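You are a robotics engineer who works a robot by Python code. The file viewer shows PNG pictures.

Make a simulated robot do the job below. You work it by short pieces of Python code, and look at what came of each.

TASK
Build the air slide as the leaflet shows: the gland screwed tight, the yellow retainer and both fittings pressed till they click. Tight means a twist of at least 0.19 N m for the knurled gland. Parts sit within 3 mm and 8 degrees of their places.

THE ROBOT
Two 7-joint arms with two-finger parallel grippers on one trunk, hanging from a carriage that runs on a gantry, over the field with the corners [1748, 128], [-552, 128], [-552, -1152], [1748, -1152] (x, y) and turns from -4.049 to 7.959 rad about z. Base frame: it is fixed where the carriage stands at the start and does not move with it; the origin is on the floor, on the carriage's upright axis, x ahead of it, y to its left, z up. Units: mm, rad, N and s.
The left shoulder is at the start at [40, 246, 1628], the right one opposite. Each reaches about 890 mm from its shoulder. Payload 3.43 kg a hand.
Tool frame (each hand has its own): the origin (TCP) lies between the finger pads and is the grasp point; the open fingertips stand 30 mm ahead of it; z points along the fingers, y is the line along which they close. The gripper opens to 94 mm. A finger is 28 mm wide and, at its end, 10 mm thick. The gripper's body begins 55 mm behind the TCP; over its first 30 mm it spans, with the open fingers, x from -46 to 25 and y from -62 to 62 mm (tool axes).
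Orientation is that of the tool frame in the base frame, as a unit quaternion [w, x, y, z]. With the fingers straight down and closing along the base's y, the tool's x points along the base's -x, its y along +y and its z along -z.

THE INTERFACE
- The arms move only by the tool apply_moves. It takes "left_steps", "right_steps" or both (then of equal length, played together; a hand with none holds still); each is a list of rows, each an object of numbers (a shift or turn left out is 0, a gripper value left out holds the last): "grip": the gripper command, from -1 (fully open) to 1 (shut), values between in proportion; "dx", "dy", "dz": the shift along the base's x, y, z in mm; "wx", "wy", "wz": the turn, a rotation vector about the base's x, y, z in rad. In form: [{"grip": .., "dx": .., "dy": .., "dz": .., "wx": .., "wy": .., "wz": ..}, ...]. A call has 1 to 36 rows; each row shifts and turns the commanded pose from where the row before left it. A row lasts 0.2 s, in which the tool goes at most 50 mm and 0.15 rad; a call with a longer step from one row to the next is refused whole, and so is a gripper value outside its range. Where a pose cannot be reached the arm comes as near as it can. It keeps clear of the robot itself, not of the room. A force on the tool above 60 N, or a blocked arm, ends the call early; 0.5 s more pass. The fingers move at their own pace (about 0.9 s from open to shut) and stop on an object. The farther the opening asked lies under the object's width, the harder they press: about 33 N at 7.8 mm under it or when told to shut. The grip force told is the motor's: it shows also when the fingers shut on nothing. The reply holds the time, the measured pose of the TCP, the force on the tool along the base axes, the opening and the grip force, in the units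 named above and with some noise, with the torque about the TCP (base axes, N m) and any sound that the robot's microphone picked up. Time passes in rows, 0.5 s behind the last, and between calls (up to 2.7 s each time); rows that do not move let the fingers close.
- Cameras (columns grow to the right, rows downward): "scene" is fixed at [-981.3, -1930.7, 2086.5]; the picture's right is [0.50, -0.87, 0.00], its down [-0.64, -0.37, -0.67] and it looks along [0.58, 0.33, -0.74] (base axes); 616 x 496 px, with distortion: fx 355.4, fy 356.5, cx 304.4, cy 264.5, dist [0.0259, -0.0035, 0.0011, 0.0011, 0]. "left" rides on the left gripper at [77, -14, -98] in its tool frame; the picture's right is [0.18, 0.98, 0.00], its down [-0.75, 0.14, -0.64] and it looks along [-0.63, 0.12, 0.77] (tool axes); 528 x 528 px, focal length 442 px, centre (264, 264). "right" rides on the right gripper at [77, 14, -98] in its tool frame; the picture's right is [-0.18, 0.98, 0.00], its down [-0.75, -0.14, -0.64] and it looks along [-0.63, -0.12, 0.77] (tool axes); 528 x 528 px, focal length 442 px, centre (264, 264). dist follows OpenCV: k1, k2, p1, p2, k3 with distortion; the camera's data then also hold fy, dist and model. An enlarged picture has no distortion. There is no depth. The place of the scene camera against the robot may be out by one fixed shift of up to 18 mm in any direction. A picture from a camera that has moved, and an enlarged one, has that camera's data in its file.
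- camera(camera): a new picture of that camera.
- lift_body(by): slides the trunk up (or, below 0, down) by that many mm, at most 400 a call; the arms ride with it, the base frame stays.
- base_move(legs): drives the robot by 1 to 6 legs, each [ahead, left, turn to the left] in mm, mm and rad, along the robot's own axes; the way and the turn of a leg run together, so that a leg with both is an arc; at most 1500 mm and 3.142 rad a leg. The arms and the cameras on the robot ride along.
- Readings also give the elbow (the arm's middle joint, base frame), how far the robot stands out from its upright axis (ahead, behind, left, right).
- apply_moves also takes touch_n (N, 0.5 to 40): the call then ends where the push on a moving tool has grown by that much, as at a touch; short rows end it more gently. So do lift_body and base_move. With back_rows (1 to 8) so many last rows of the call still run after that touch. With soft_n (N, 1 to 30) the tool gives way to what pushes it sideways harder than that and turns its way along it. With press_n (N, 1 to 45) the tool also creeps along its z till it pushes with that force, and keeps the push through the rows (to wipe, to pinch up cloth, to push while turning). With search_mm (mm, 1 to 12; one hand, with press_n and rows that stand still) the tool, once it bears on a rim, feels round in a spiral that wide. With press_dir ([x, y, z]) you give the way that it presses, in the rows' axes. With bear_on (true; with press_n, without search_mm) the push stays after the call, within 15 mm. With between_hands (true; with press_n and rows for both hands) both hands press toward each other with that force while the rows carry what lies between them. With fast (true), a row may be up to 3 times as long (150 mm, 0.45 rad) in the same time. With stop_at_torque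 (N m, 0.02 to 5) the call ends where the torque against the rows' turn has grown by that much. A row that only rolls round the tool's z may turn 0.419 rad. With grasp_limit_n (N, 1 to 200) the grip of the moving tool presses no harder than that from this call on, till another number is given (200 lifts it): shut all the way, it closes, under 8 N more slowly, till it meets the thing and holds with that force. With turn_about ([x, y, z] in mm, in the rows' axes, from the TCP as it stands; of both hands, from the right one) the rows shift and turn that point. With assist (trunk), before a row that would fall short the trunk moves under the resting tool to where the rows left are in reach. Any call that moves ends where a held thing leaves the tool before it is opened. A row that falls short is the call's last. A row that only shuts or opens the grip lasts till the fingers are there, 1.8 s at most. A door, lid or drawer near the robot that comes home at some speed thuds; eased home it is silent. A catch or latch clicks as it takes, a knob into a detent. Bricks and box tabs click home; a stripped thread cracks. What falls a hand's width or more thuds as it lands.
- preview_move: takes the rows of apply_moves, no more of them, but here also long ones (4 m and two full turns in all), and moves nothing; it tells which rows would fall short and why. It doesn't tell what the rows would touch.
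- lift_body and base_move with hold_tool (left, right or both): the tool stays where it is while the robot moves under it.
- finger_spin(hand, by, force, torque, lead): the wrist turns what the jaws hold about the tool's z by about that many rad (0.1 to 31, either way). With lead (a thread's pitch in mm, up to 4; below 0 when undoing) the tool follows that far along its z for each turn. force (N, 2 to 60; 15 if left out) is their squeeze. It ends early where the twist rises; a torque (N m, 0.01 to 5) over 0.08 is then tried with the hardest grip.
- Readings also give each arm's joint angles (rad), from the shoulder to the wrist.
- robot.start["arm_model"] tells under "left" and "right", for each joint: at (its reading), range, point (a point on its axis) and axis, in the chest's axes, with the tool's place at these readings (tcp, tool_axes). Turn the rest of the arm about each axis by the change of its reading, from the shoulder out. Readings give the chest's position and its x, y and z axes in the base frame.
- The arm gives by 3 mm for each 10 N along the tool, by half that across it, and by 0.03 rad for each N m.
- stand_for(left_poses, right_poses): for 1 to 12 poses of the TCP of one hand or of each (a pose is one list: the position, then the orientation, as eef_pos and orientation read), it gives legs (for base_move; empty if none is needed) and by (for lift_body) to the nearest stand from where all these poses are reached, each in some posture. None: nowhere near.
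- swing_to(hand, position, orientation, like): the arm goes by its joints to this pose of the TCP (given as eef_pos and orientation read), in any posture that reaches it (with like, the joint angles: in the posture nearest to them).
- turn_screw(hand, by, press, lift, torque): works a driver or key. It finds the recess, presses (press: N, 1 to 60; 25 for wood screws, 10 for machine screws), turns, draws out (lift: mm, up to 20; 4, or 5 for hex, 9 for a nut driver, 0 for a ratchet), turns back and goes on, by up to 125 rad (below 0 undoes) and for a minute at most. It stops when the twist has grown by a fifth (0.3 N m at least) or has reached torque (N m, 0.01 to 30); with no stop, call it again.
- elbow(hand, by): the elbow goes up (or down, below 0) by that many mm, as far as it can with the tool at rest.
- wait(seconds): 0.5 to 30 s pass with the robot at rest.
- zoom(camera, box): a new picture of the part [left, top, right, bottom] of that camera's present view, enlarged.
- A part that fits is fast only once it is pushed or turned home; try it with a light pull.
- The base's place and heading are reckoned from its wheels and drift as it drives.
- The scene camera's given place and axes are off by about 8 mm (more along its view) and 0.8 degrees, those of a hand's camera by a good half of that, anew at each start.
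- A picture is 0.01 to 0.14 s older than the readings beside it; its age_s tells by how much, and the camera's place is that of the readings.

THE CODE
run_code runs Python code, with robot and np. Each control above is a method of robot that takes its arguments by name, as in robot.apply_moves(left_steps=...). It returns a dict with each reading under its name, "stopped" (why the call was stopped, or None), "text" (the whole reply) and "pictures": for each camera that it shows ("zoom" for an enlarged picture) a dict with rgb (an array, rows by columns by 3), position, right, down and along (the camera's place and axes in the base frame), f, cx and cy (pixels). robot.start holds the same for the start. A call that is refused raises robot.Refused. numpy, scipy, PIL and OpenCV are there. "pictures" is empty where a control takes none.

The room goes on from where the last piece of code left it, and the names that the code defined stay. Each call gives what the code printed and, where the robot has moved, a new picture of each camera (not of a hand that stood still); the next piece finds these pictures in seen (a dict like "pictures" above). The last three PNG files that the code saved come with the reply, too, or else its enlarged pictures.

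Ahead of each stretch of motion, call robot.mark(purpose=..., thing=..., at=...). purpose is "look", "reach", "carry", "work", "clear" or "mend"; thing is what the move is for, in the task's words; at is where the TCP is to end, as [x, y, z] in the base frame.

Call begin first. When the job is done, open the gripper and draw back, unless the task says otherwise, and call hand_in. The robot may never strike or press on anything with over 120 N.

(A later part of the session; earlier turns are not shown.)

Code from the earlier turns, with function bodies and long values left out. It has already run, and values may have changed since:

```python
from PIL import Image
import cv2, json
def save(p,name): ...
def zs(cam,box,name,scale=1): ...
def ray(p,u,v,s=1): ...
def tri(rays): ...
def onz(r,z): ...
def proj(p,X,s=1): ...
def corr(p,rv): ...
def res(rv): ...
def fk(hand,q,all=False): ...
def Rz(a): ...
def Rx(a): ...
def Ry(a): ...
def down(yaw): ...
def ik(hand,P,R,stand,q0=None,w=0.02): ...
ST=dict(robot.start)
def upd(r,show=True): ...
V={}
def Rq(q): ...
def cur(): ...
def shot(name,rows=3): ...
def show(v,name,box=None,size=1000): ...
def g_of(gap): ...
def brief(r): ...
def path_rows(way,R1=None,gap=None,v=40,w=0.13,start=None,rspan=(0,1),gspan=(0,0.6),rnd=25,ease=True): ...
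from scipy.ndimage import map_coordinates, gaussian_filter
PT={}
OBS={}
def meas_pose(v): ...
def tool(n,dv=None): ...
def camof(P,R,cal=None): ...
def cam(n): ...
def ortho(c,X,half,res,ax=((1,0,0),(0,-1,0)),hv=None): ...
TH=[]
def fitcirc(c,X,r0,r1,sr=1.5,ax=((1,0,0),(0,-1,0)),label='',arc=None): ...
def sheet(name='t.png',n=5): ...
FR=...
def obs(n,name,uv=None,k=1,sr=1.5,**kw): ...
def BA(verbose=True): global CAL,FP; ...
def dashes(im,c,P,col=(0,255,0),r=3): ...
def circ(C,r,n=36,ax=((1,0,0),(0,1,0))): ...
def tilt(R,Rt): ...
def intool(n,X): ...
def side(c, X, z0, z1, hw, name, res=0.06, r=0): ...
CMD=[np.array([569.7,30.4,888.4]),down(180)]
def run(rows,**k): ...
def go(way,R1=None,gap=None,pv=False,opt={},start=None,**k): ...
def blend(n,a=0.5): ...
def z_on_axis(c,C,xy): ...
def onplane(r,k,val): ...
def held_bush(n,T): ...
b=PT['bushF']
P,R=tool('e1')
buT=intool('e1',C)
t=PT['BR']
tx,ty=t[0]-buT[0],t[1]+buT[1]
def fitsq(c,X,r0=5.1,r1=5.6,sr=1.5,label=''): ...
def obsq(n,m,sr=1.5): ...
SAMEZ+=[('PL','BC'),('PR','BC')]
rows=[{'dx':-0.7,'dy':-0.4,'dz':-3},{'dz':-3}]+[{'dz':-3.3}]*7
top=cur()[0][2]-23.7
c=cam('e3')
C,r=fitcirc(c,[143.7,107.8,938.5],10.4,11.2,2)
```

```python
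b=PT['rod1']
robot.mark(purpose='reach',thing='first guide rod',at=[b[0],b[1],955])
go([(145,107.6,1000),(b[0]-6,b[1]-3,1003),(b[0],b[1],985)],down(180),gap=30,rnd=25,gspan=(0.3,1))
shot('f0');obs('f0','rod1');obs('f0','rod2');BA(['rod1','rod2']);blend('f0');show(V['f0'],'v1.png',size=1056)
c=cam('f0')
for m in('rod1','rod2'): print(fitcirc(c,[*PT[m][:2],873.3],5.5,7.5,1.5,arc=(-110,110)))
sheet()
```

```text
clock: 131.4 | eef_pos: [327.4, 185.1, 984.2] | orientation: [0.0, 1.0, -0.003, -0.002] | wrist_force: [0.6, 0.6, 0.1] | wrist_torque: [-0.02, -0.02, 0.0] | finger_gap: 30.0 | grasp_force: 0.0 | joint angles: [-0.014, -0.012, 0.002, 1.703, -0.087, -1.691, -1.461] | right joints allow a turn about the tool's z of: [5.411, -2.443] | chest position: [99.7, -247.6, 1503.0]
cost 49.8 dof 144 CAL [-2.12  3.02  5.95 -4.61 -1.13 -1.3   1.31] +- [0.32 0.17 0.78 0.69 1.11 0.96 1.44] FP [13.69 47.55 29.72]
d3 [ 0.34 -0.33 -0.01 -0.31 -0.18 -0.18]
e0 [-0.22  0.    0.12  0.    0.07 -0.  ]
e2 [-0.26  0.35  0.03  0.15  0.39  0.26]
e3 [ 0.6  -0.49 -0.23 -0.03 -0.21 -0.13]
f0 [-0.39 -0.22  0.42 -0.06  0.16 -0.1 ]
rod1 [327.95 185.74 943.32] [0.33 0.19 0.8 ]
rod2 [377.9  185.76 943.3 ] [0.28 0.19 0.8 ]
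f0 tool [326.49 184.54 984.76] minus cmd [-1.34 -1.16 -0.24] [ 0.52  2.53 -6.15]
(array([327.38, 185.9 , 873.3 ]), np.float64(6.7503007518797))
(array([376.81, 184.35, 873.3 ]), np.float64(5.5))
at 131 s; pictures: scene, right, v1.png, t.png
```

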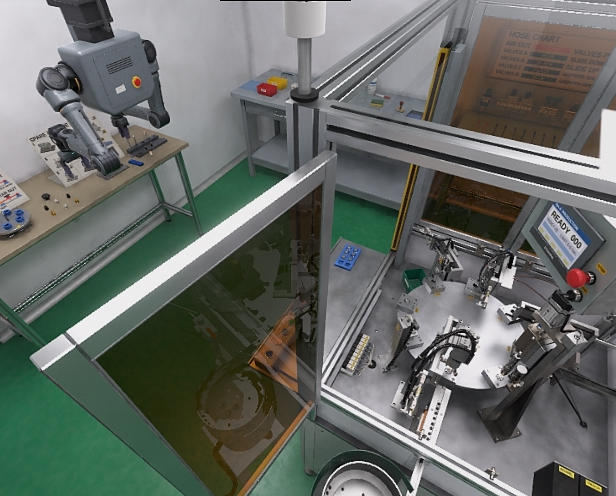

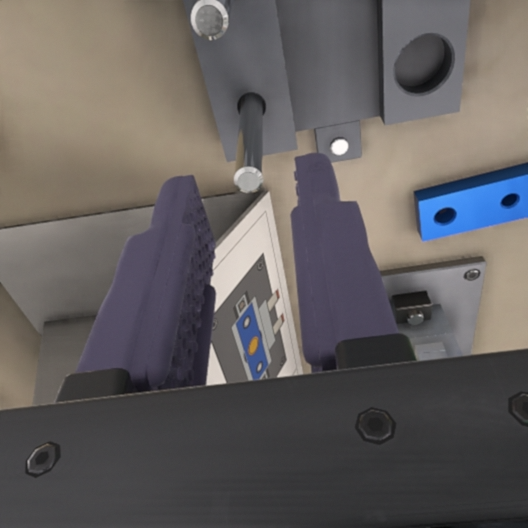

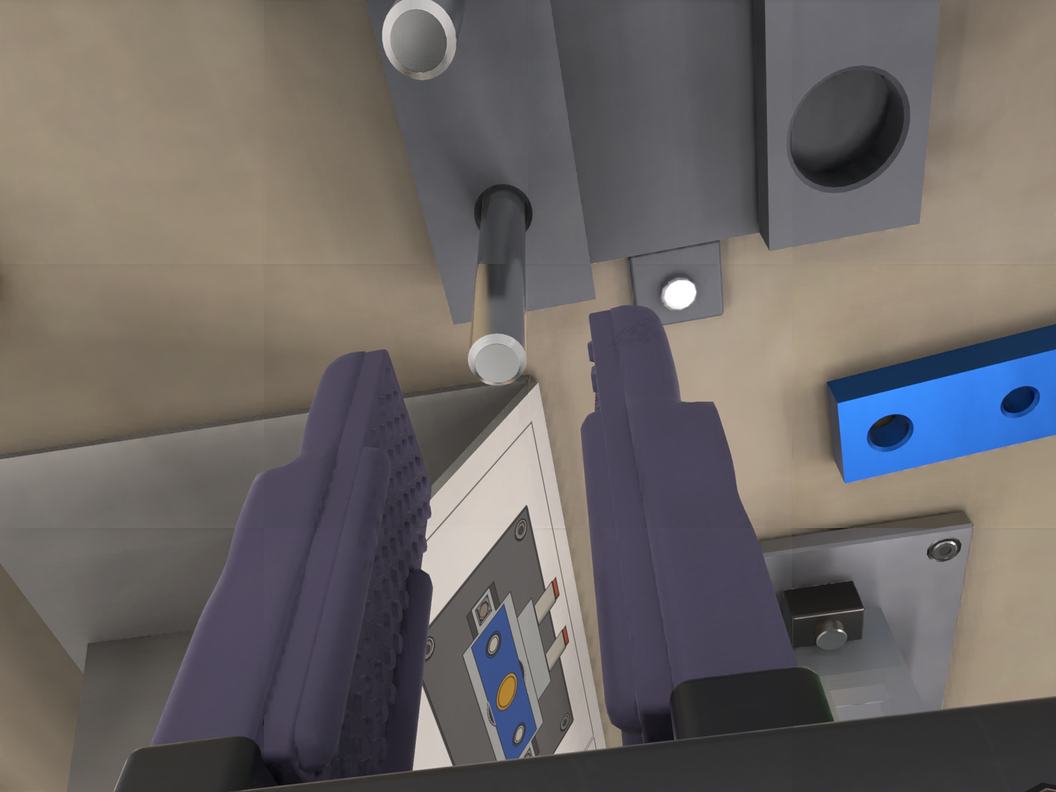

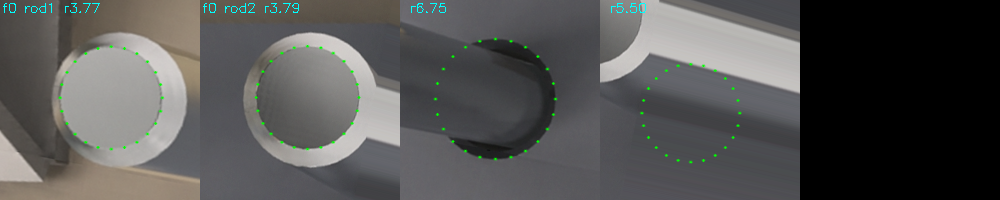

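```python
blend('f0');b=PT['rod1']
run(path_rows([(b[0],b[1],954)],down(180),start=tuple(CMD),v=12)+[{},{'grip':1}])
shot('f1');obs('f1','rod2');obs('f1','bs2',sr=2);obs('f0','bs2',sr=2);BA(False);blend('f1')
P,R=tool('f1');roT=intool('f1',b);roB=intool('f1',b+[0,0,-90]);print(roT,roB,tilt(R,down(180)))
assert 7<ST['right_finger_gap']<11
t=PT['BL'];tx,ty=t[0]-roB[0],t[1]
robot.mark(purpose='carry',thing='first guide rod',at=[tx,ty,985])
go([(CMD[0][0],CMD[0][1],1015),(230,140,1056),(108,80,1056),(tx+3,ty-14,1055),(tx,ty,1050)],down(180),rnd=25,v=32)
shot('f2');show(V['f2'],'v1.png',size=1056);sheet()
```

```text
f0 tool [326.49 184.54 984.76] minus cmd [-0.67 -0.58 -0.12] [ 0.26  1.26 -3.08]
clock: 133.2 | eef_pos: [329.2, 186.2, 954.2] | orientation: [0.001, 1.0, 0.002, 0.0] | wrist_force: [0.1, 0.1, -0.2] | mean force: [0.02, -0.17, 0.07] | wrist_torque: [-0.05, 0.05, -0.01] | finger_gap: 8.9 | grasp_force: 32.6 | joint angles: [-0.005, -0.003, 0.003, 1.609, -0.096, -1.607, -1.461] | right joints allow a turn about the tool's z of: [5.76, -2.618] | chest position: [99.7, -247.6, 1503.0]
cost 52.9 dof 150 CAL [-2.13  3.08  5.9  -4.5  -0.89 -0.81  1.53] +- [0.31 0.16 0.77 0.69 1.07 0.81 1.42] FP [13.69 47.56 29.72]
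f1 tool [328.73 186.99 954.3 ] minus cmd [0.78 1.26 0.3 ] [-1.2  -0.26  2.72]
[-0.79  1.24 10.99] [ -0.81   1.13 100.99] [-1.2  -0.26  2.72]
clock: 136.4 | eef_pos: [73.7, 109.0, 1049.8] | orientation: [-0.001, 1.0, 0.001, -0.001] | wrist_force: [0.9, -0.3, -0.8] | wrist_torque: [-0.01, -0.03, 0.01] | finger_gap: 8.9 | grasp_force: 32.9 | joint angles: [0.059, -0.049, -0.696, 1.782, 0.002, -1.857, -0.859] | right joints allow a turn about the tool's z of: [0.175, -1.396] | chest position: [99.7, -247.5, 1503.2]
at 136 s; pictures: scene, right, v1.png, t.png
```

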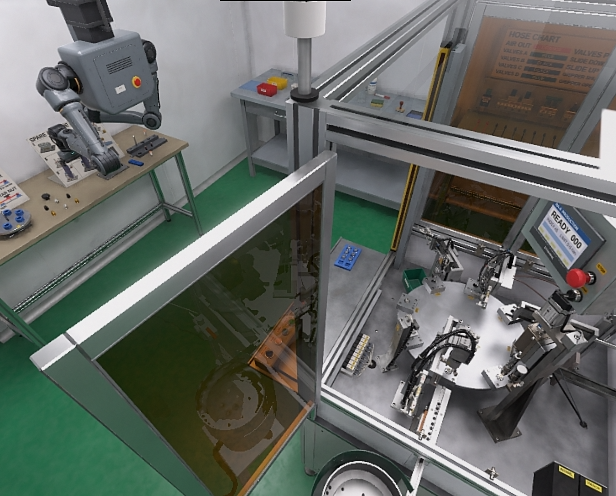

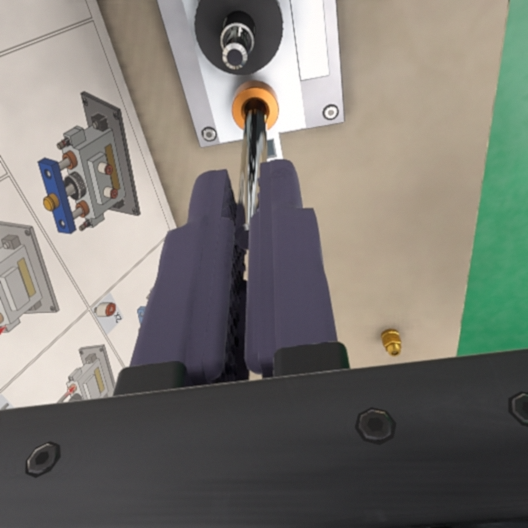

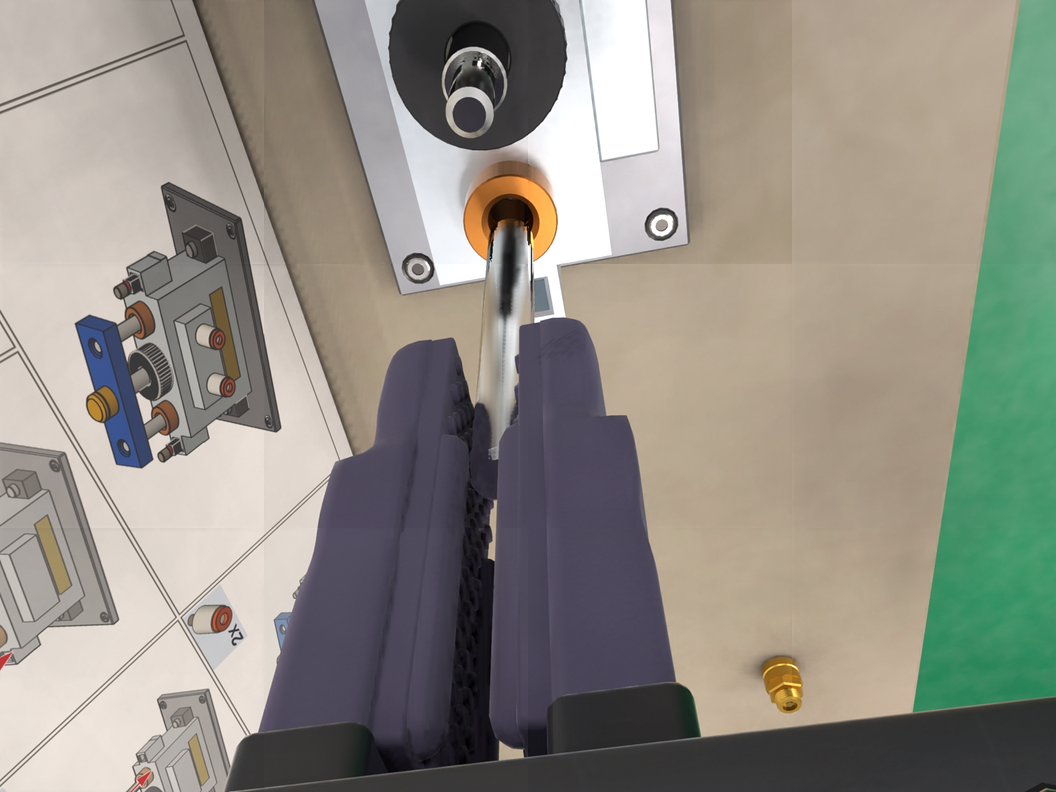

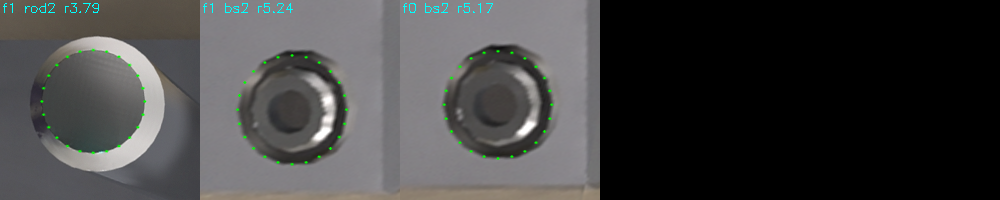

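```python
for k_ in[('f1','bs2'),('f0','bs2')]: OBS.pop(k_)
obs('f2','bs3');obs('f2','bs4');obs('f2','pin');obs('f2','gl2',arc=(60,290));BA(False);blend('f2')
def held_tip(n,T,r0,r1,sr=1.5):
    P,R=tool(n);c=cam(n);B,rb=fitcirc(c,P+R@np.array(T,float),r0,r1,sr,ax=(R[:,0],R[:,1]),arc=(-100,80),label='tip')
    print(n,'tip',B,intool(n,B),round(rb,2),'tilt',tilt(R,down(180)));return B
c=cam('f2');print('bush',fitcirc(c,[71.8,107.8,938.65],10.9,11.2,1.5),fitcirc(c,[71.8,107.8,939.0],6.3,7.2,1.5,arc=(-110,100)))
held_tip('f2',[-0.8,0,99.8],4.9,5.1,2.5);sheet()
ims=[]
for n in('f1','f2'):
    P,R=tool(n);c=cam(n);im=c['rgb'].copy()
    for z in(12,40,70,99.8): dashes(im,c,circ(P+R@[-0.8,-0.25,z],5,16,(R[:,0],R[:,1])),r=1)
    ims.append(im[300:1050,850:1200])
show(np.hstack(ims),'v1.png',size=1000)
```

```text
cost 51.7 dof 154 CAL [-2.05  3.03  5.9  -4.54 -1.3  -1.38  1.48] +- [0.31 0.17 0.77 0.68 1.05 0.94 1.32] FP [13.7  47.57 29.73]
f2 tool [  72.95  108.01 1049.53] minus cmd [ 0.42  0.12 -0.47] [1.83 1.63 2.66]
bush (array([ 71.86, 108.17, 938.65]), np.float64(10.967443609022556)) (array([ 71.81, 108.22, 939.  ]), np.float64(6.730601503759399))
f2 tip [ 71.99 107.92 949.73] [-0.79  0.27 99.8 ] 4.95 tilt [1.83 1.63 2.66]
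at 136 s; pictures: t.png, v1.png
```

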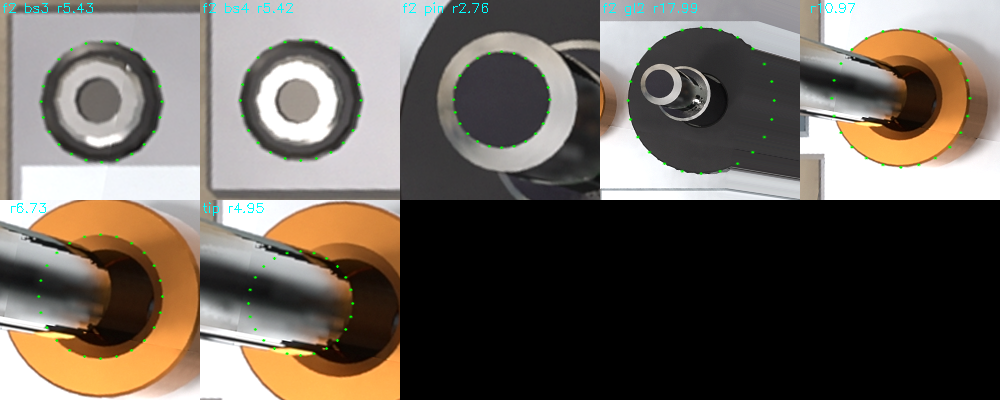

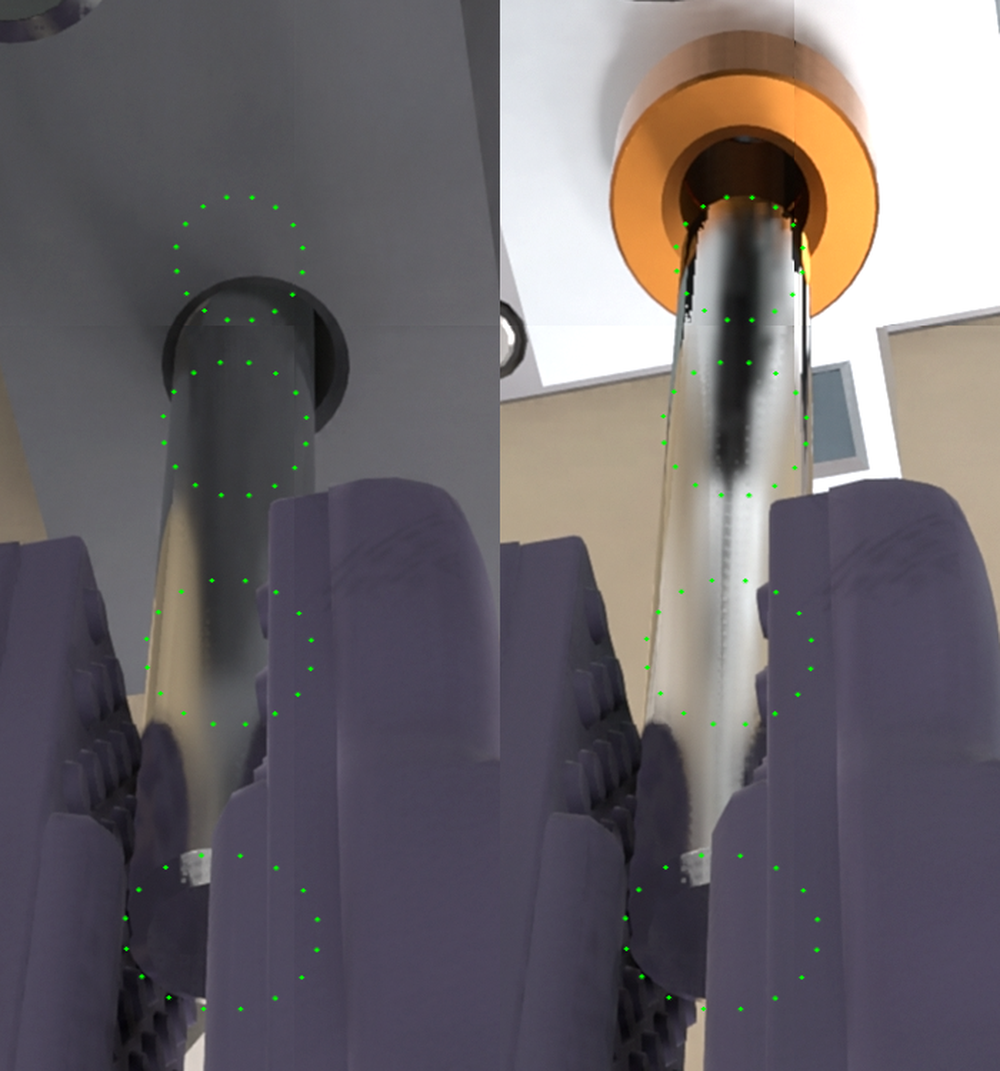

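```python
rows=[{'dx':-0.15,'dz':-4}]+[{'dz':-3}]*3+[{'dz':-5}]*11+[{'dz':-3}]
r=run(rows,touch_n=6)
print('rod top',cur()[0][2]-11,'bottom',cur()[0][2]-101)
```

```text
clock: 140.2 | eef_pos: [72.4, 108.7, 985.0] | orientation: [-0.001, 1.0, 0.001, -0.001] | wrist_force: [0.4, -0.4, -0.1] | wrist_torque: [-0.02, -0.01, 0.0] | finger_gap: 8.9 | grasp_force: 33.0 | joint angles: [0.044, -0.038, -0.695, 1.625, -0.007, -1.681, -0.85] | right joints allow a turn about the tool's z of: [4.887, -2.269] | chest position: [99.7, -247.5, 1503.1] | stopped in row 16 (right hand): the force on the tool changed by as much as was asked; the commanded pose now lies on the row's line, as far along as the tool got
rod top 974.0 bottom 884.0
at 140 s; pictures: scene, right
```

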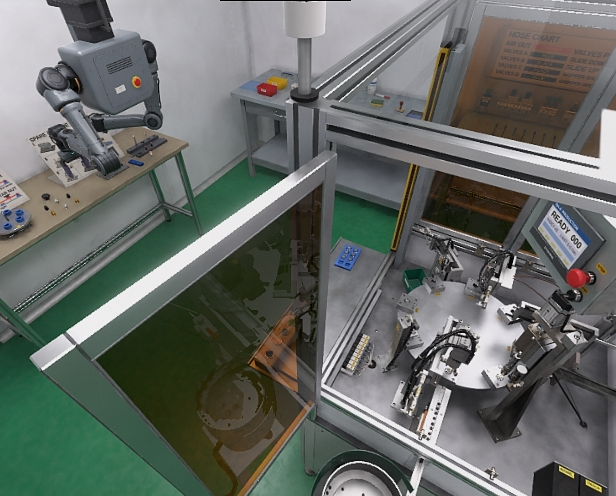

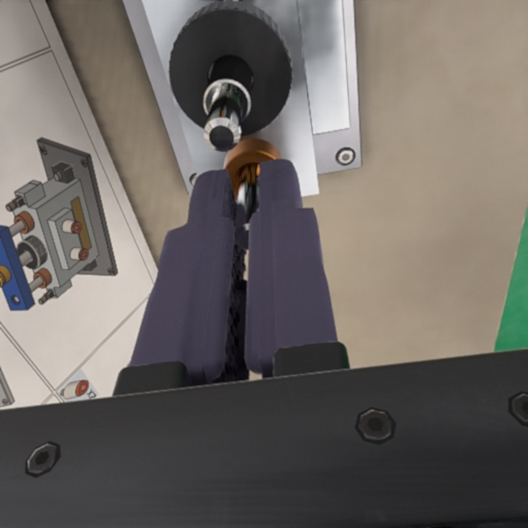

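```python
robot.mark(purpose='clear',thing='first guide rod',at=[72,108,1030])
run([{'grip':g_of(30)}])
shot('f3');obs('f3','gl2');obs('f3','bs4');obs('f3','pin')
FR['gL']=(974.3,3.6,4.0);PT['gL']=np.array([71.8,107.9,974.3]);print(obs('f3','gL',sr=2));BA(False);blend('f3')
b=PT['rod2']
robot.mark(purpose='reach',thing='second guide rod',at=[b[0],b[1],954])
go([(CMD[0][0],CMD[0][1],1032),(200,130,1028),(b[0]-6,b[1]-2,1005),(b[0],b[1],985)],down(180),rnd=20)
shot('g0');obs('g0','rod2');obs('g0','H3',arc=(90,270));BA(['rod2']);blend('g0',0.4);show(V['g0'],'v1.png',size=1056);sheet(n=6)
```

```text
clock: 141.0 | eef_pos: [72.3, 108.6, 985.0] | orientation: [-0.001, 1.0, 0.001, -0.001] | wrist_force: [-0.4, 0.0, 0.1] | mean force: [0.04, -0.04, 0.1] | wrist_torque: [0.01, -0.02, 0.0] | finger_gap: 29.4 | grasp_force: 0.0 | joint angles: [0.044, -0.037, -0.695, 1.625, -0.007, -1.681, -0.85] | right joints allow a turn about the tool's z of: [4.887, -2.269] | chest position: [99.7, -247.5, 1503.2]
(array([ 71.64, 108.03, 974.3 ]), np.float64(3.7894736842105265))
cost 53.1 dof 160 CAL [-2.02  3.02  5.87 -4.57 -1.35 -1.42  1.58] +- [0.3  0.16 0.76 0.67 1.04 0.93 1.31] FP [13.7  47.58 29.73]
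f3 tool [ 72.09 108.17 984.87] minus cmd [-0.31 -0.53 -0.13] [ 0.27 -0.97 -0.1 ]
clock: 144.0 | eef_pos: [378.4, 185.4, 986.7] | orientation: [-0.001, 1.0, 0.001, -0.001] | wrist_force: [-1.2, 0.0, 0.2] | wrist_torque: [0.0, -0.01, -0.01] | finger_gap: 29.4 | grasp_force: 0.1 | joint angles: [-0.003, -0.021, 0.157, 1.696, -0.157, -1.691, -1.555] | right joints allow a turn about the tool's z of: [5.585, -2.269] | chest position: [99.7, -247.6, 1503.2]
cost 54.8 dof 164 CAL [-2.05  3.02  5.87 -4.58 -1.17 -1.48  1.57] +- [0.3  0.16 0.76 0.67 1.02 0.93 1.31] FP [13.7  47.57 29.73]
f0 [-0.53 -0.24  0.41 -0.06  0.18 -0.05]
f1 [ 0.36  0.06 -0.08  0.01 -0.    0.02]
f2 [-0.14 -0.05 -0.09  0.28 -0.07  0.2 ]
f3 [ 0.12  0.19  0.04 -0.68  0.66  0.28]
g0 [ 0.53 -0.01 -0.2   0.24 -0.29  0.17]
rod2 [377.8  185.74 943.36] [0.26 0.18 0.79]
g0 tool [378.4  186.14 985.62] minus cmd [0.54 0.4  0.62] [3.08 0.86 2.62]
at 144 s; pictures: scene, right, v1.png, t.png
```

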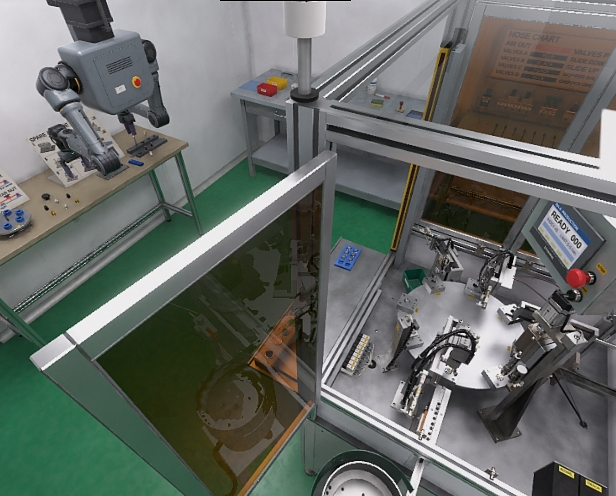

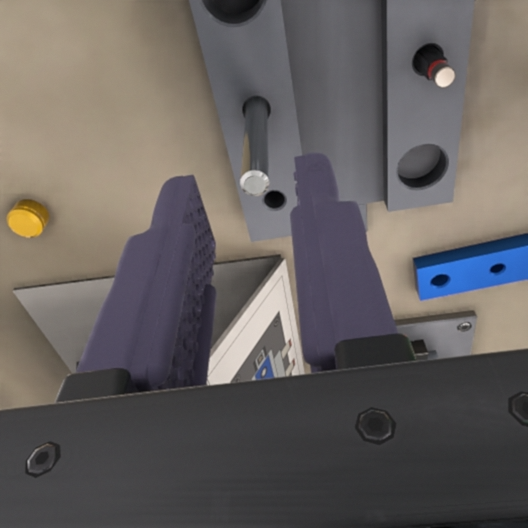

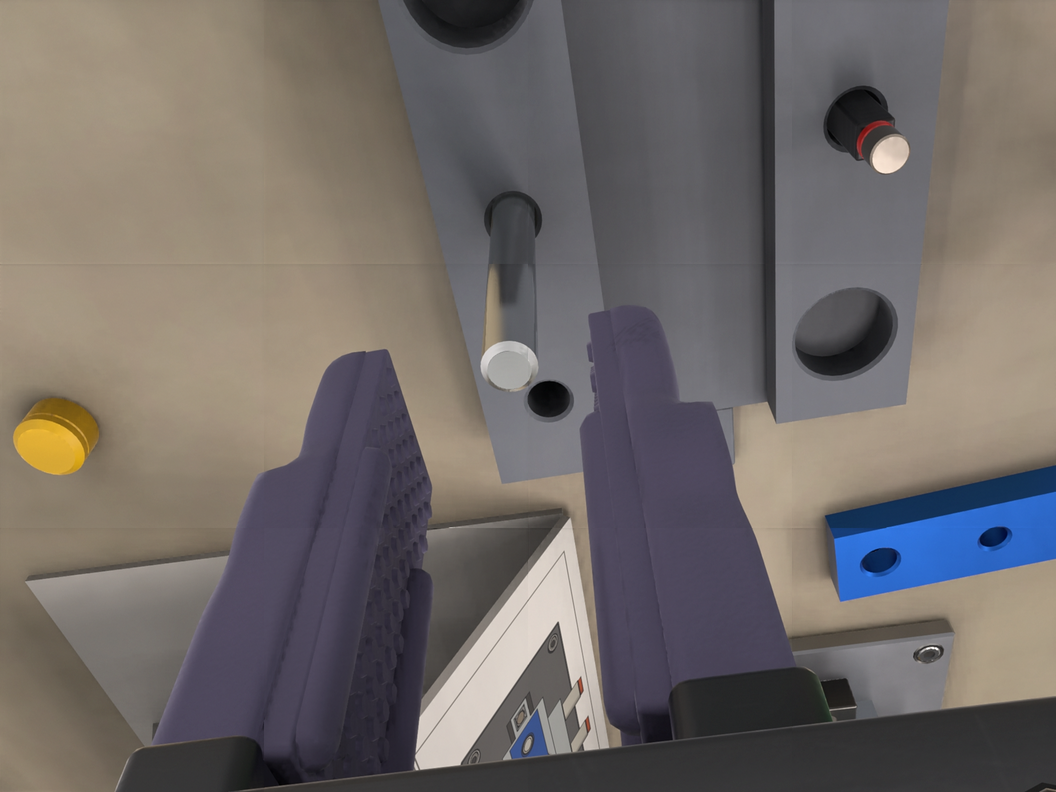

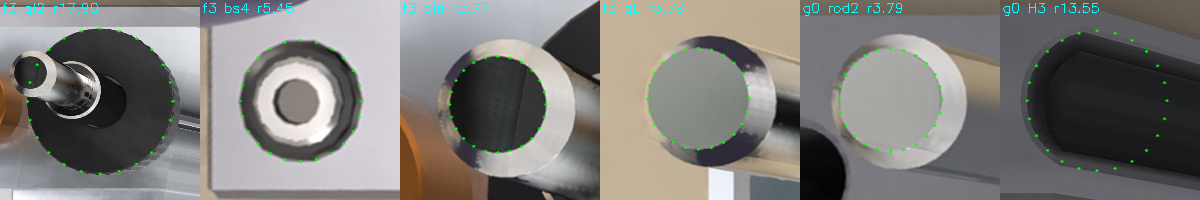

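```python
b=PT['rod2']
run(path_rows([(b[0],b[1],954)],down(180),start=tuple(CMD),v=12)+[{},{'grip':1}])
shot('g1');obs('g1','H3',arc=(60,300));BA(False);blend('g1',0.4)
P,R=tool('g1');roT=intool('g1',b);roB=intool('g1',b+[0,0,-90]);print(roT,roB,tilt(R,down(180)))
assert 7<ST['right_finger_gap']<11
t=PT['BR'];tx,ty=t[0]-roB[0],t[1]
robot.mark(purpose='carry',thing='second guide rod',at=[tx,ty,985])
go([(CMD[0][0],CMD[0][1],1015),(260,145,1056),(tx+8,ty+2,1056),(tx,ty,1050)],down(180),rnd=25,v=32)
shot('g2');show(V['g2'],'v1.png',size=1056)
obsq('g2','PR');obs('g2','bs4');BA(False);blend('g2')
c=cam('g2');print('bush',fitcirc(c,[143.7,107.8,938.65],10.9,11.2,1.5))
held_tip('g2',[roB[0],0,roB[2]-1.2],4.9,5.1,2.5);sheet()
```

```text
clock: 145.8 | eef_pos: [377.6, 185.4, 954.8] | orientation: [0.002, 1.0, -0.004, 0.0] | wrist_force: [-0.8, 0.8, 0.6] | mean force: [0.24, 0.06, -0.11] | wrist_torque: [0.03, 0.01, -0.01] | finger_gap: 8.6 | grasp_force: 32.9 | joint angles: [-0.003, -0.007, 0.143, 1.607, -0.154, -1.604, -1.532] | right joints allow a turn about the tool's z of: [5.934, -2.618] | chest position: [99.7, -247.5, 1503.2]
cost 57.0 dof 166 CAL [-2.04  3.01  5.84 -4.6  -1.12 -1.51  1.64] +- [0.3  0.16 0.76 0.67 1.01 0.93 1.31] FP [13.7  47.58 29.73]
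g1 tool [377.74 185.95 954.12] minus cmd [-0.06  0.2   0.12] [-2.06 -0.53 -7.94]
[ 0.06  0.18 10.76] [  0.01  -0.01 100.76] [-2.06 -0.53 -7.94]
clock: 148.9 | eef_pos: [142.4, 109.1, 1049.9] | orientation: [-0.001, 1.0, 0.002, 0.001] | wrist_force: [-0.5, 0.8, -0.8] | wrist_torque: [-0.01, 0.02, 0.0] | finger_gap: 8.6 | grasp_force: 33.2 | joint angles: [-0.047, 0.003, -0.525, 1.913, -0.077, -1.871, -0.953] | right joints allow a turn about the tool's z of: [0.349, -1.745] | chest position: [98.7, -248.4, 1502.5]
cost 58.5 dof 170 CAL [-2.07  3.01  5.85 -4.63 -0.98 -1.45  1.55] +- [0.3  0.16 0.76 0.67 1.01 0.93 1.3 ] FP [13.7  47.58 29.73]
g2 tool [ 142.36  107.9  1049.47] minus cmd [-1.29  0.08 -0.53] [ 1.93 -3.28  2.32]
bush (array([143.52, 107.57, 938.65]), np.float64(10.958872180451127))
g2 tip [142.67 108.02 949.91] [-0.01  0.07 99.56] 4.94 tilt [ 1.93 -3.28  2.32]
at 149 s; pictures: scene, right, v1.png, t.png
```

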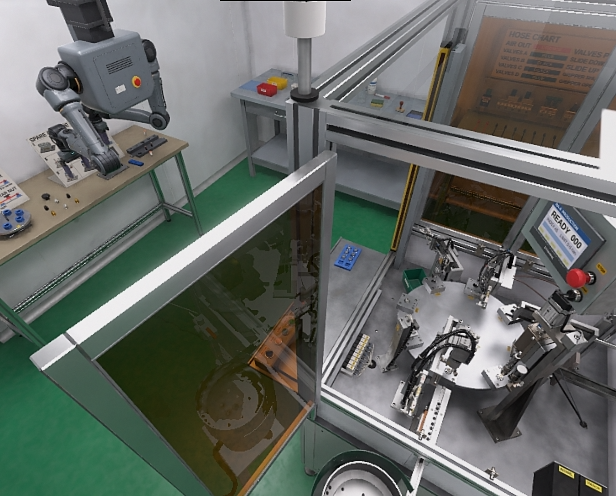

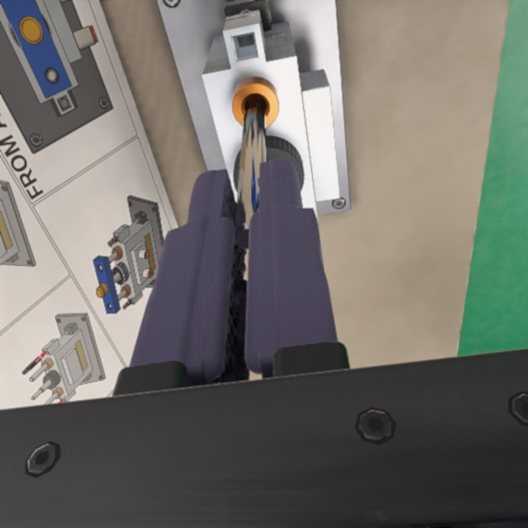

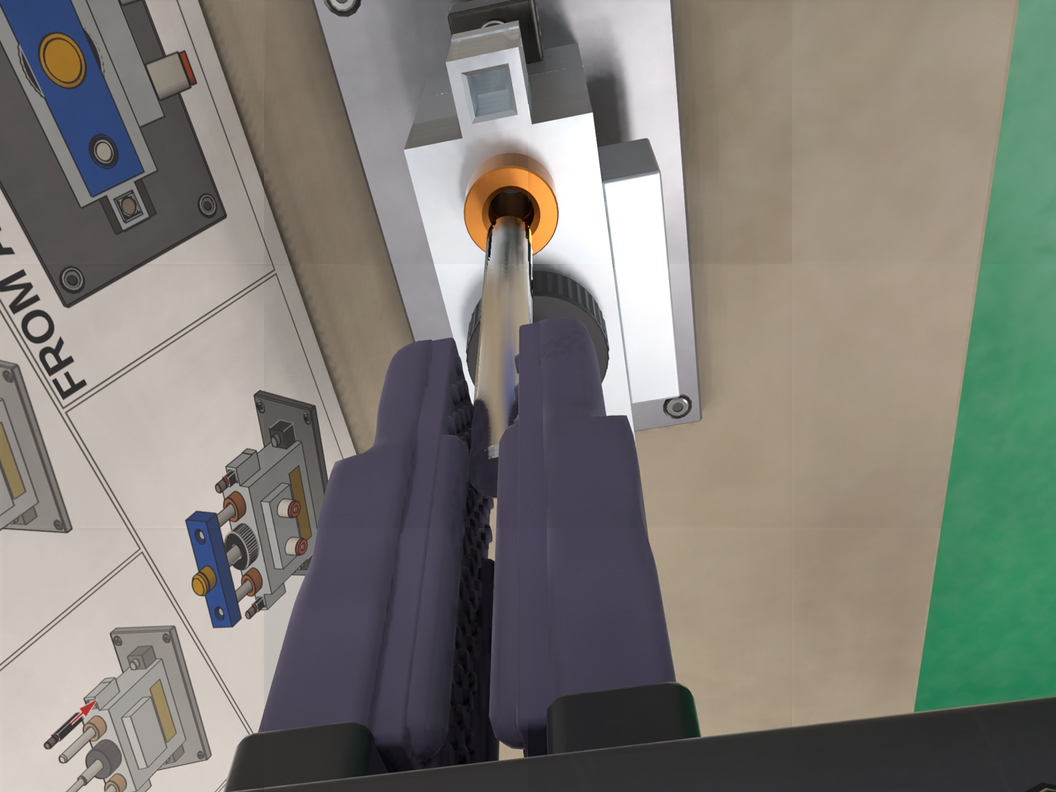

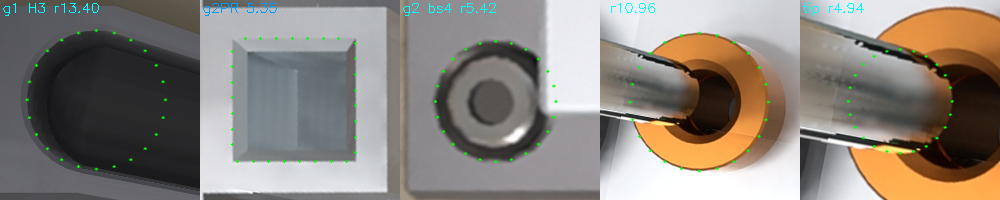

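```python
rows=[{'dx':0.45,'dy':-0.6,'dz':-4}]+[{'dz':-3}]*3+[{'dz':-5}]*10+[{'dz':-3}]*2
r=run(rows,touch_n=6)
print('rod top',cur()[0][2]-10.8)
assert cur()[0][2]-10.8<976
robot.mark(purpose='clear',thing='second guide rod',at=[170,108,990])
run([{'grip':g_of(30)}])
shot('g3');obsq('g3','PR');obs('g3','bs1')
FR['gR']=(974.3,3.6,4.0);PT['gR']=np.array([143.7,107.8,974.3]);print(obs('g3','gR',sr=2));SAMEZ+=[('gL','gR')]
FR['s1']=(895,3.2,4.4);FR['s2']=(895,3.2,4.4);SAMEZ+=[('s1','s2')]
print(obs('g0','s1',(890,153),2),obs('a2','s1',(890,143),2.112))
BA(['s1','gL','gR']);blend('g3');sheet()
def bright(im,g=0.5): return (255*(im/255.)**g).astype(np.uint8)
s1=PT['s1']
Image.fromarray(bright(np.vstack([np.hstack([ortho(cam(n),[s1[0],s1[1],s1[2]-11],12,0.05) for n in('g0','g1')]),np.hstack([ortho(cam(n),[s1[0]+50,s1[1],s1[2]-11],12,0.05) for n in('c0','a2')])]))).save('v1.png')
```

```text
clock: 152.6 | eef_pos: [144.1, 107.2, 985.5] | orientation: [-0.001, 1.0, 0.001, 0.001] | wrist_force: [-0.5, -0.1, 0.5] | wrist_torque: [-0.01, 0.04, 0.02] | finger_gap: 8.6 | grasp_force: 33.1 | joint angles: [-0.065, 0.028, -0.527, 1.761, -0.084, -1.691, -0.941] | right joints allow a turn about the tool's z of: [4.887, -2.618] | chest position: [98.7, -248.3, 1502.4] | stopped in row 16 (right hand): the force on the tool changed by as much as was asked; the commanded pose now lies on the row's line, as far along as the tool got
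rod top 974.7
clock: 153.3 | eef_pos: [144.1, 107.1, 985.4] | orientation: [0.0, 1.0, 0.001, 0.001] | wrist_force: [-0.1, 0.3, 0.0] | mean force: [0.19, -0.03, 0.16] | wrist_torque: [0.0, -0.03, 0.01] | finger_gap: 29.5 | grasp_force: 0.1 | joint angles: [-0.065, 0.028, -0.527, 1.761, -0.084, -1.691, -0.941] | right joints allow a turn about the tool's z of: [4.887, -2.618] | chest position: [98.7, -248.4, 1502.5]
(array([143.77, 107.57, 974.3 ]), np.float64(3.821954887218045))
(array([384.41, 107.54, 895.  ]), np.float64(3.5415037593984966)) (array([384.48, 107.61, 895.  ]), np.float64(3.6003759398496245))
cost 58.7 dof 177 CAL [-2.07  3.01  5.85 -4.63 -1.   -1.49  1.55] +- [0.3  0.16 0.76 0.67 1.01 0.91 1.3 ] FP [13.7  47.58 29.73]
f3 [ 0.1   0.18  0.05 -0.7   0.62  0.32]
g0 [ 0.45 -0.01 -0.21  0.23 -0.22  0.3 ]
g1 [ 0.67 -0.11 -0.11 -0.06 -0.33 -0.04]
g2 [ 0.46 -0.03 -0.01  0.11  0.02 -0.49]
g3 [ 0.04  0.08 -0.1  -0.13  0.14  0.05]
s1 [384.01 107.16 893.88] [1.48 1.43 3.9 ]
gL [ 71.69 108.22 974.3 ] [ 7.82  1.78 10.61]
gR [143.88 107.63 974.3 ] [ 7.68  1.79 10.61]
g3 tool [143.72 107.32 985.15] minus cmd [-0.38  0.12 -0.35] [-1.26 -0.75 -0.68]
at 153 s; pictures: scene, right, t.png, v1.png
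```

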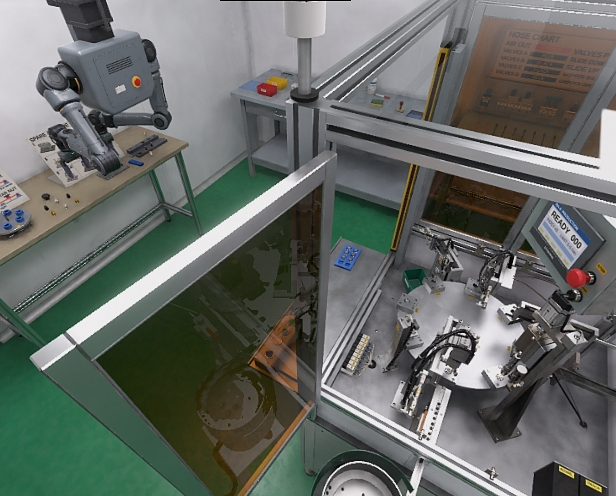

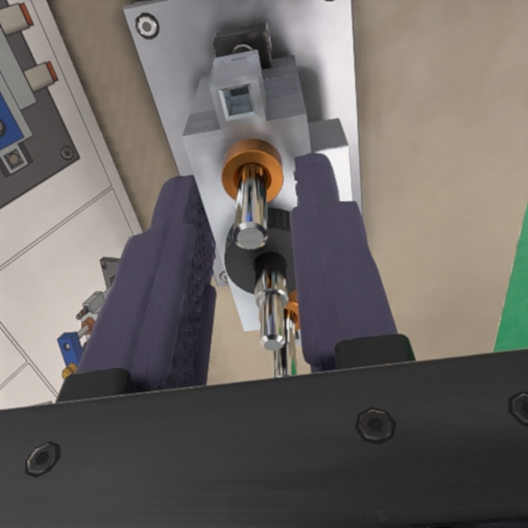

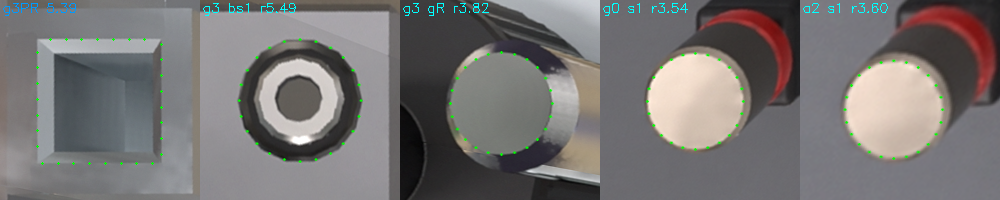

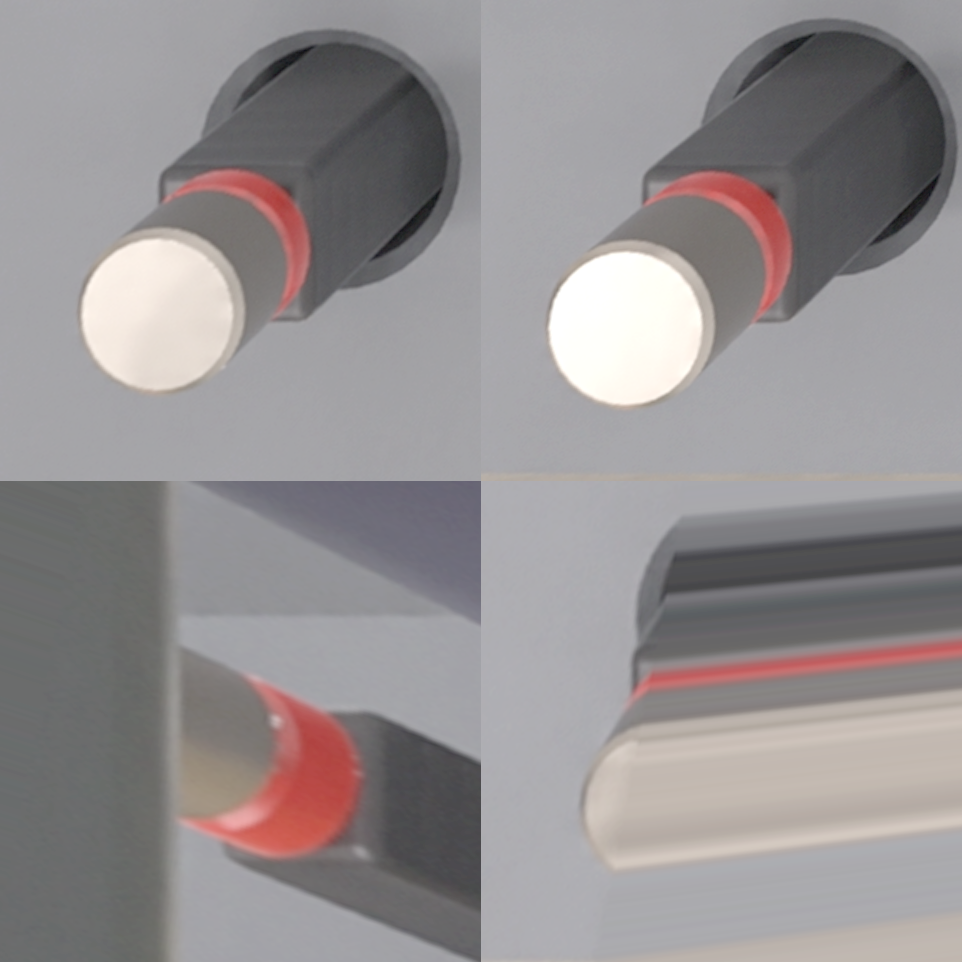

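```python
robot.mark(purpose='reach',thing='first sensor',at=[378.5,106.1,908])
go([(175,107.3,992),(370,106.1,975),(378.5,106.1,935)],down(180),rnd=30)
shot('h0');show(V['h0'],'v1.png',size=1056)
obs('h0','s1',proj(cam('h0'),[383,106.1,891]),sr=2);obs('g1','s1');BA(['s1']);blend('h0',0.4);sheet()
side(cam('h0'),PT['s1'],860,896,10,'v2.png',r=4)
```

```text
clock: 155.6 | eef_pos: [381.4, 105.3, 935.5] | orientation: [0.001, 1.0, 0.0, -0.001] | wrist_force: [-0.8, -0.9, 0.7] | wrist_torque: [-0.01, 0.0, -0.01] | finger_gap: 29.5 | grasp_force: 0.0 | joint angles: [-0.227, -0.038, 0.187, 1.773, -0.241, -1.545, -1.501] | right joints allow a turn about the tool's z of: [5.934, -2.618] | chest position: [98.7, -248.3, 1502.5]
cost 62.3 dof 181 CAL [-2.05  3.    5.85 -4.57 -1.17 -1.69  1.43] +- [0.3  0.16 0.76 0.67 1.   0.9  1.3 ] FP [13.7  47.58 29.72]
g0 [ 0.56 -0.04  0.03 -0.14  0.02  0.42]
g1 [ 0.69 -0.14 -0.42  0.14 -0.28  0.37]
g2 [ 0.47 -0.03 -0.02  0.12  0.01 -0.5 ]
g3 [ 0.05  0.08 -0.1  -0.13  0.13  0.05]
h0 [-0.37  0.18  0.22  0.06  0.11  0.  ]
s1 [382.   105.16 888.57] [0.46 0.38 1.24]
h0 tool [379.89 105.   935.02] minus cmd [ 1.39 -1.1   0.02] [-1.22  1.84  1.59]
at 156 s; pictures: scene, right, v1.png, t.png, v2.png
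```

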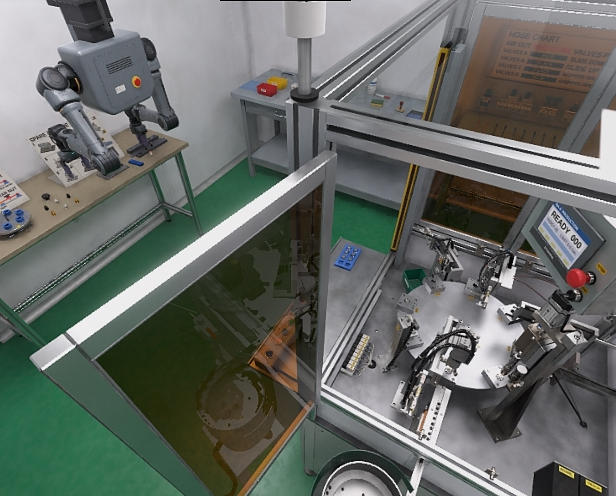

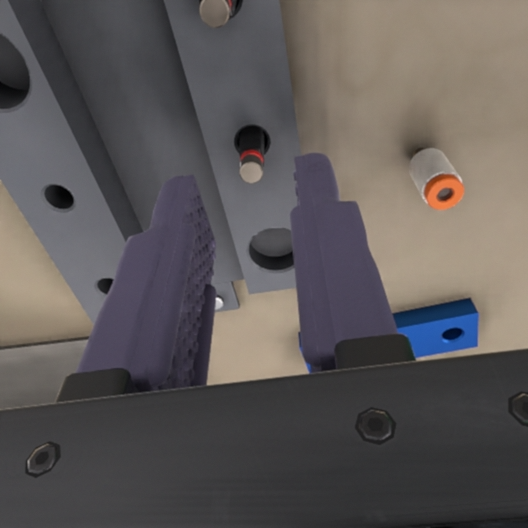

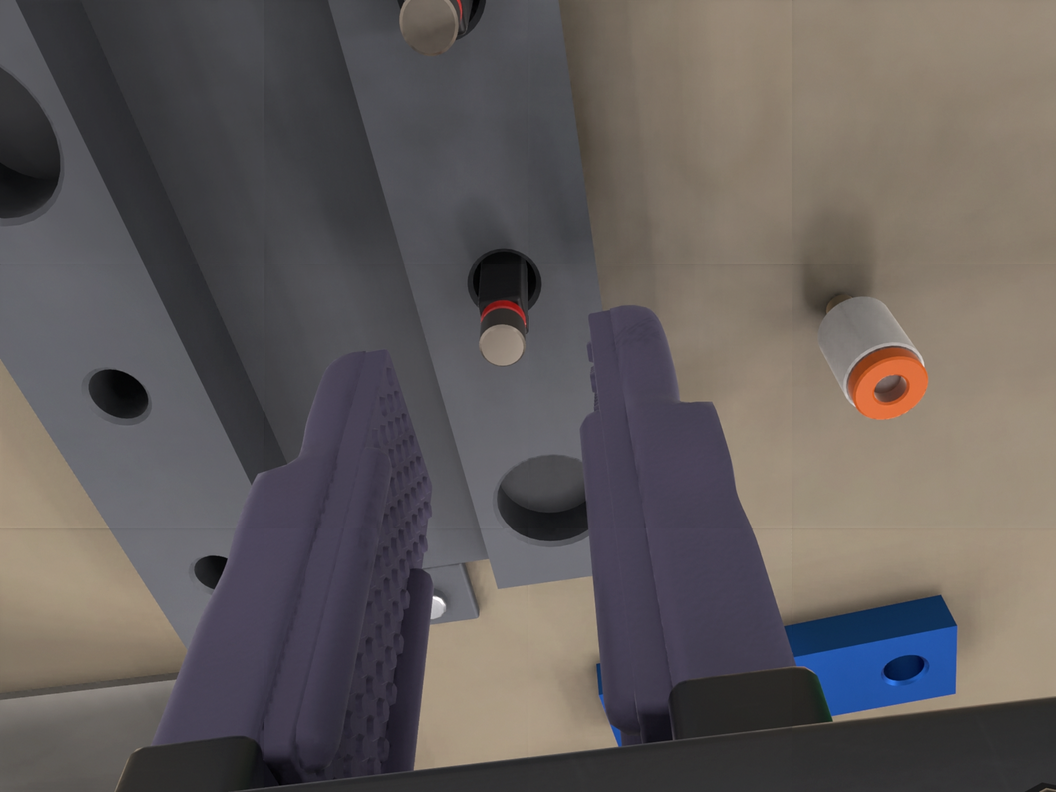

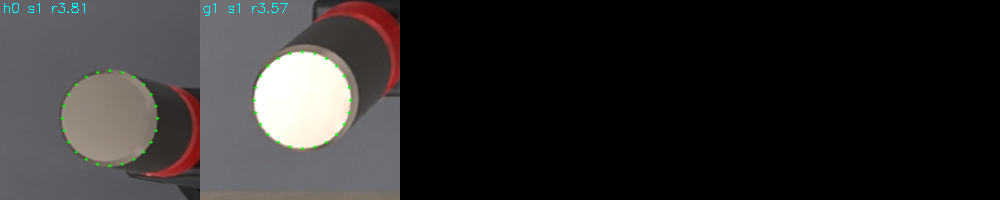

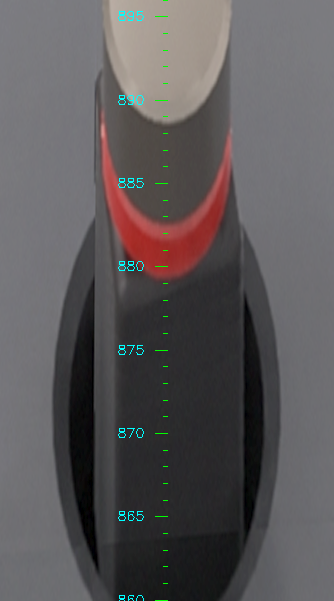

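```python
b=PT['s1']
run(path_rows([(b[0]-4.8,b[1]+0.3,907)],down(180),start=tuple(CMD),v=12)+[{},{'grip':1}])
shot('h1');blend('h1',0.3)
P,R=tool('h1');seT=intool('h1',b);print(seT,tilt(R,down(180)))
assert 5<ST['right_finger_gap']<9
t=PT['PL'];tx,ty=t[0]-seT[0],t[1]
robot.mark(purpose='carry',thing='first sensor',at=[tx,ty,965])
go([(CMD[0][0],CMD[0][1],960),(185,107,1050),(tx,ty,1050),(tx,ty,992)],down(180),rnd=22)
shot('h2');show(V['h2'],'v1.png',size=1056);show(V['h1'],'v2.png',(700,400,1400,1100),700)
```

```text
clock: 157.2 | eef_pos: [378.9, 104.8, 907.6] | orientation: [0.001, 1.0, -0.001, -0.002] | wrist_force: [0.1, -0.5, 0.4] | mean force: [-0.27, -0.13, -0.1] | wrist_torque: [-0.06, -0.01, 0.01] | finger_gap: 6.8 | grasp_force: 32.9 | joint angles: [-0.22, -0.012, 0.157, 1.688, -0.23, -1.468, -1.477] | right joints allow a turn about the tool's z of: [2.793, -3.316] | chest position: [98.7, -248.4, 1502.5]
h1 tool [377.6  104.96 907.44] minus cmd [ 0.41 -0.49  0.44] [-0.35  1.07 -0.82]
[ 4.41 -0.2  18.86] [-0.35  1.07 -0.82]
clock: 160.7 | eef_pos: [45.3, 108.3, 993.3] | orientation: [0.001, 1.0, 0.0, -0.001] | wrist_force: [0.3, -1.0, 0.6] | wrist_torque: [-0.01, -0.01, -0.01] | finger_gap: 6.8 | grasp_force: 32.6 | joint angles: [0.077, -0.087, -0.71, 1.58, -0.11, -1.695, -0.728] | right joints allow a turn about the tool's z of: [4.887, -1.571] | chest position: [98.8, -248.4, 1502.4]
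at 161 s; pictures: scene, right, v1.png, v2.png
```

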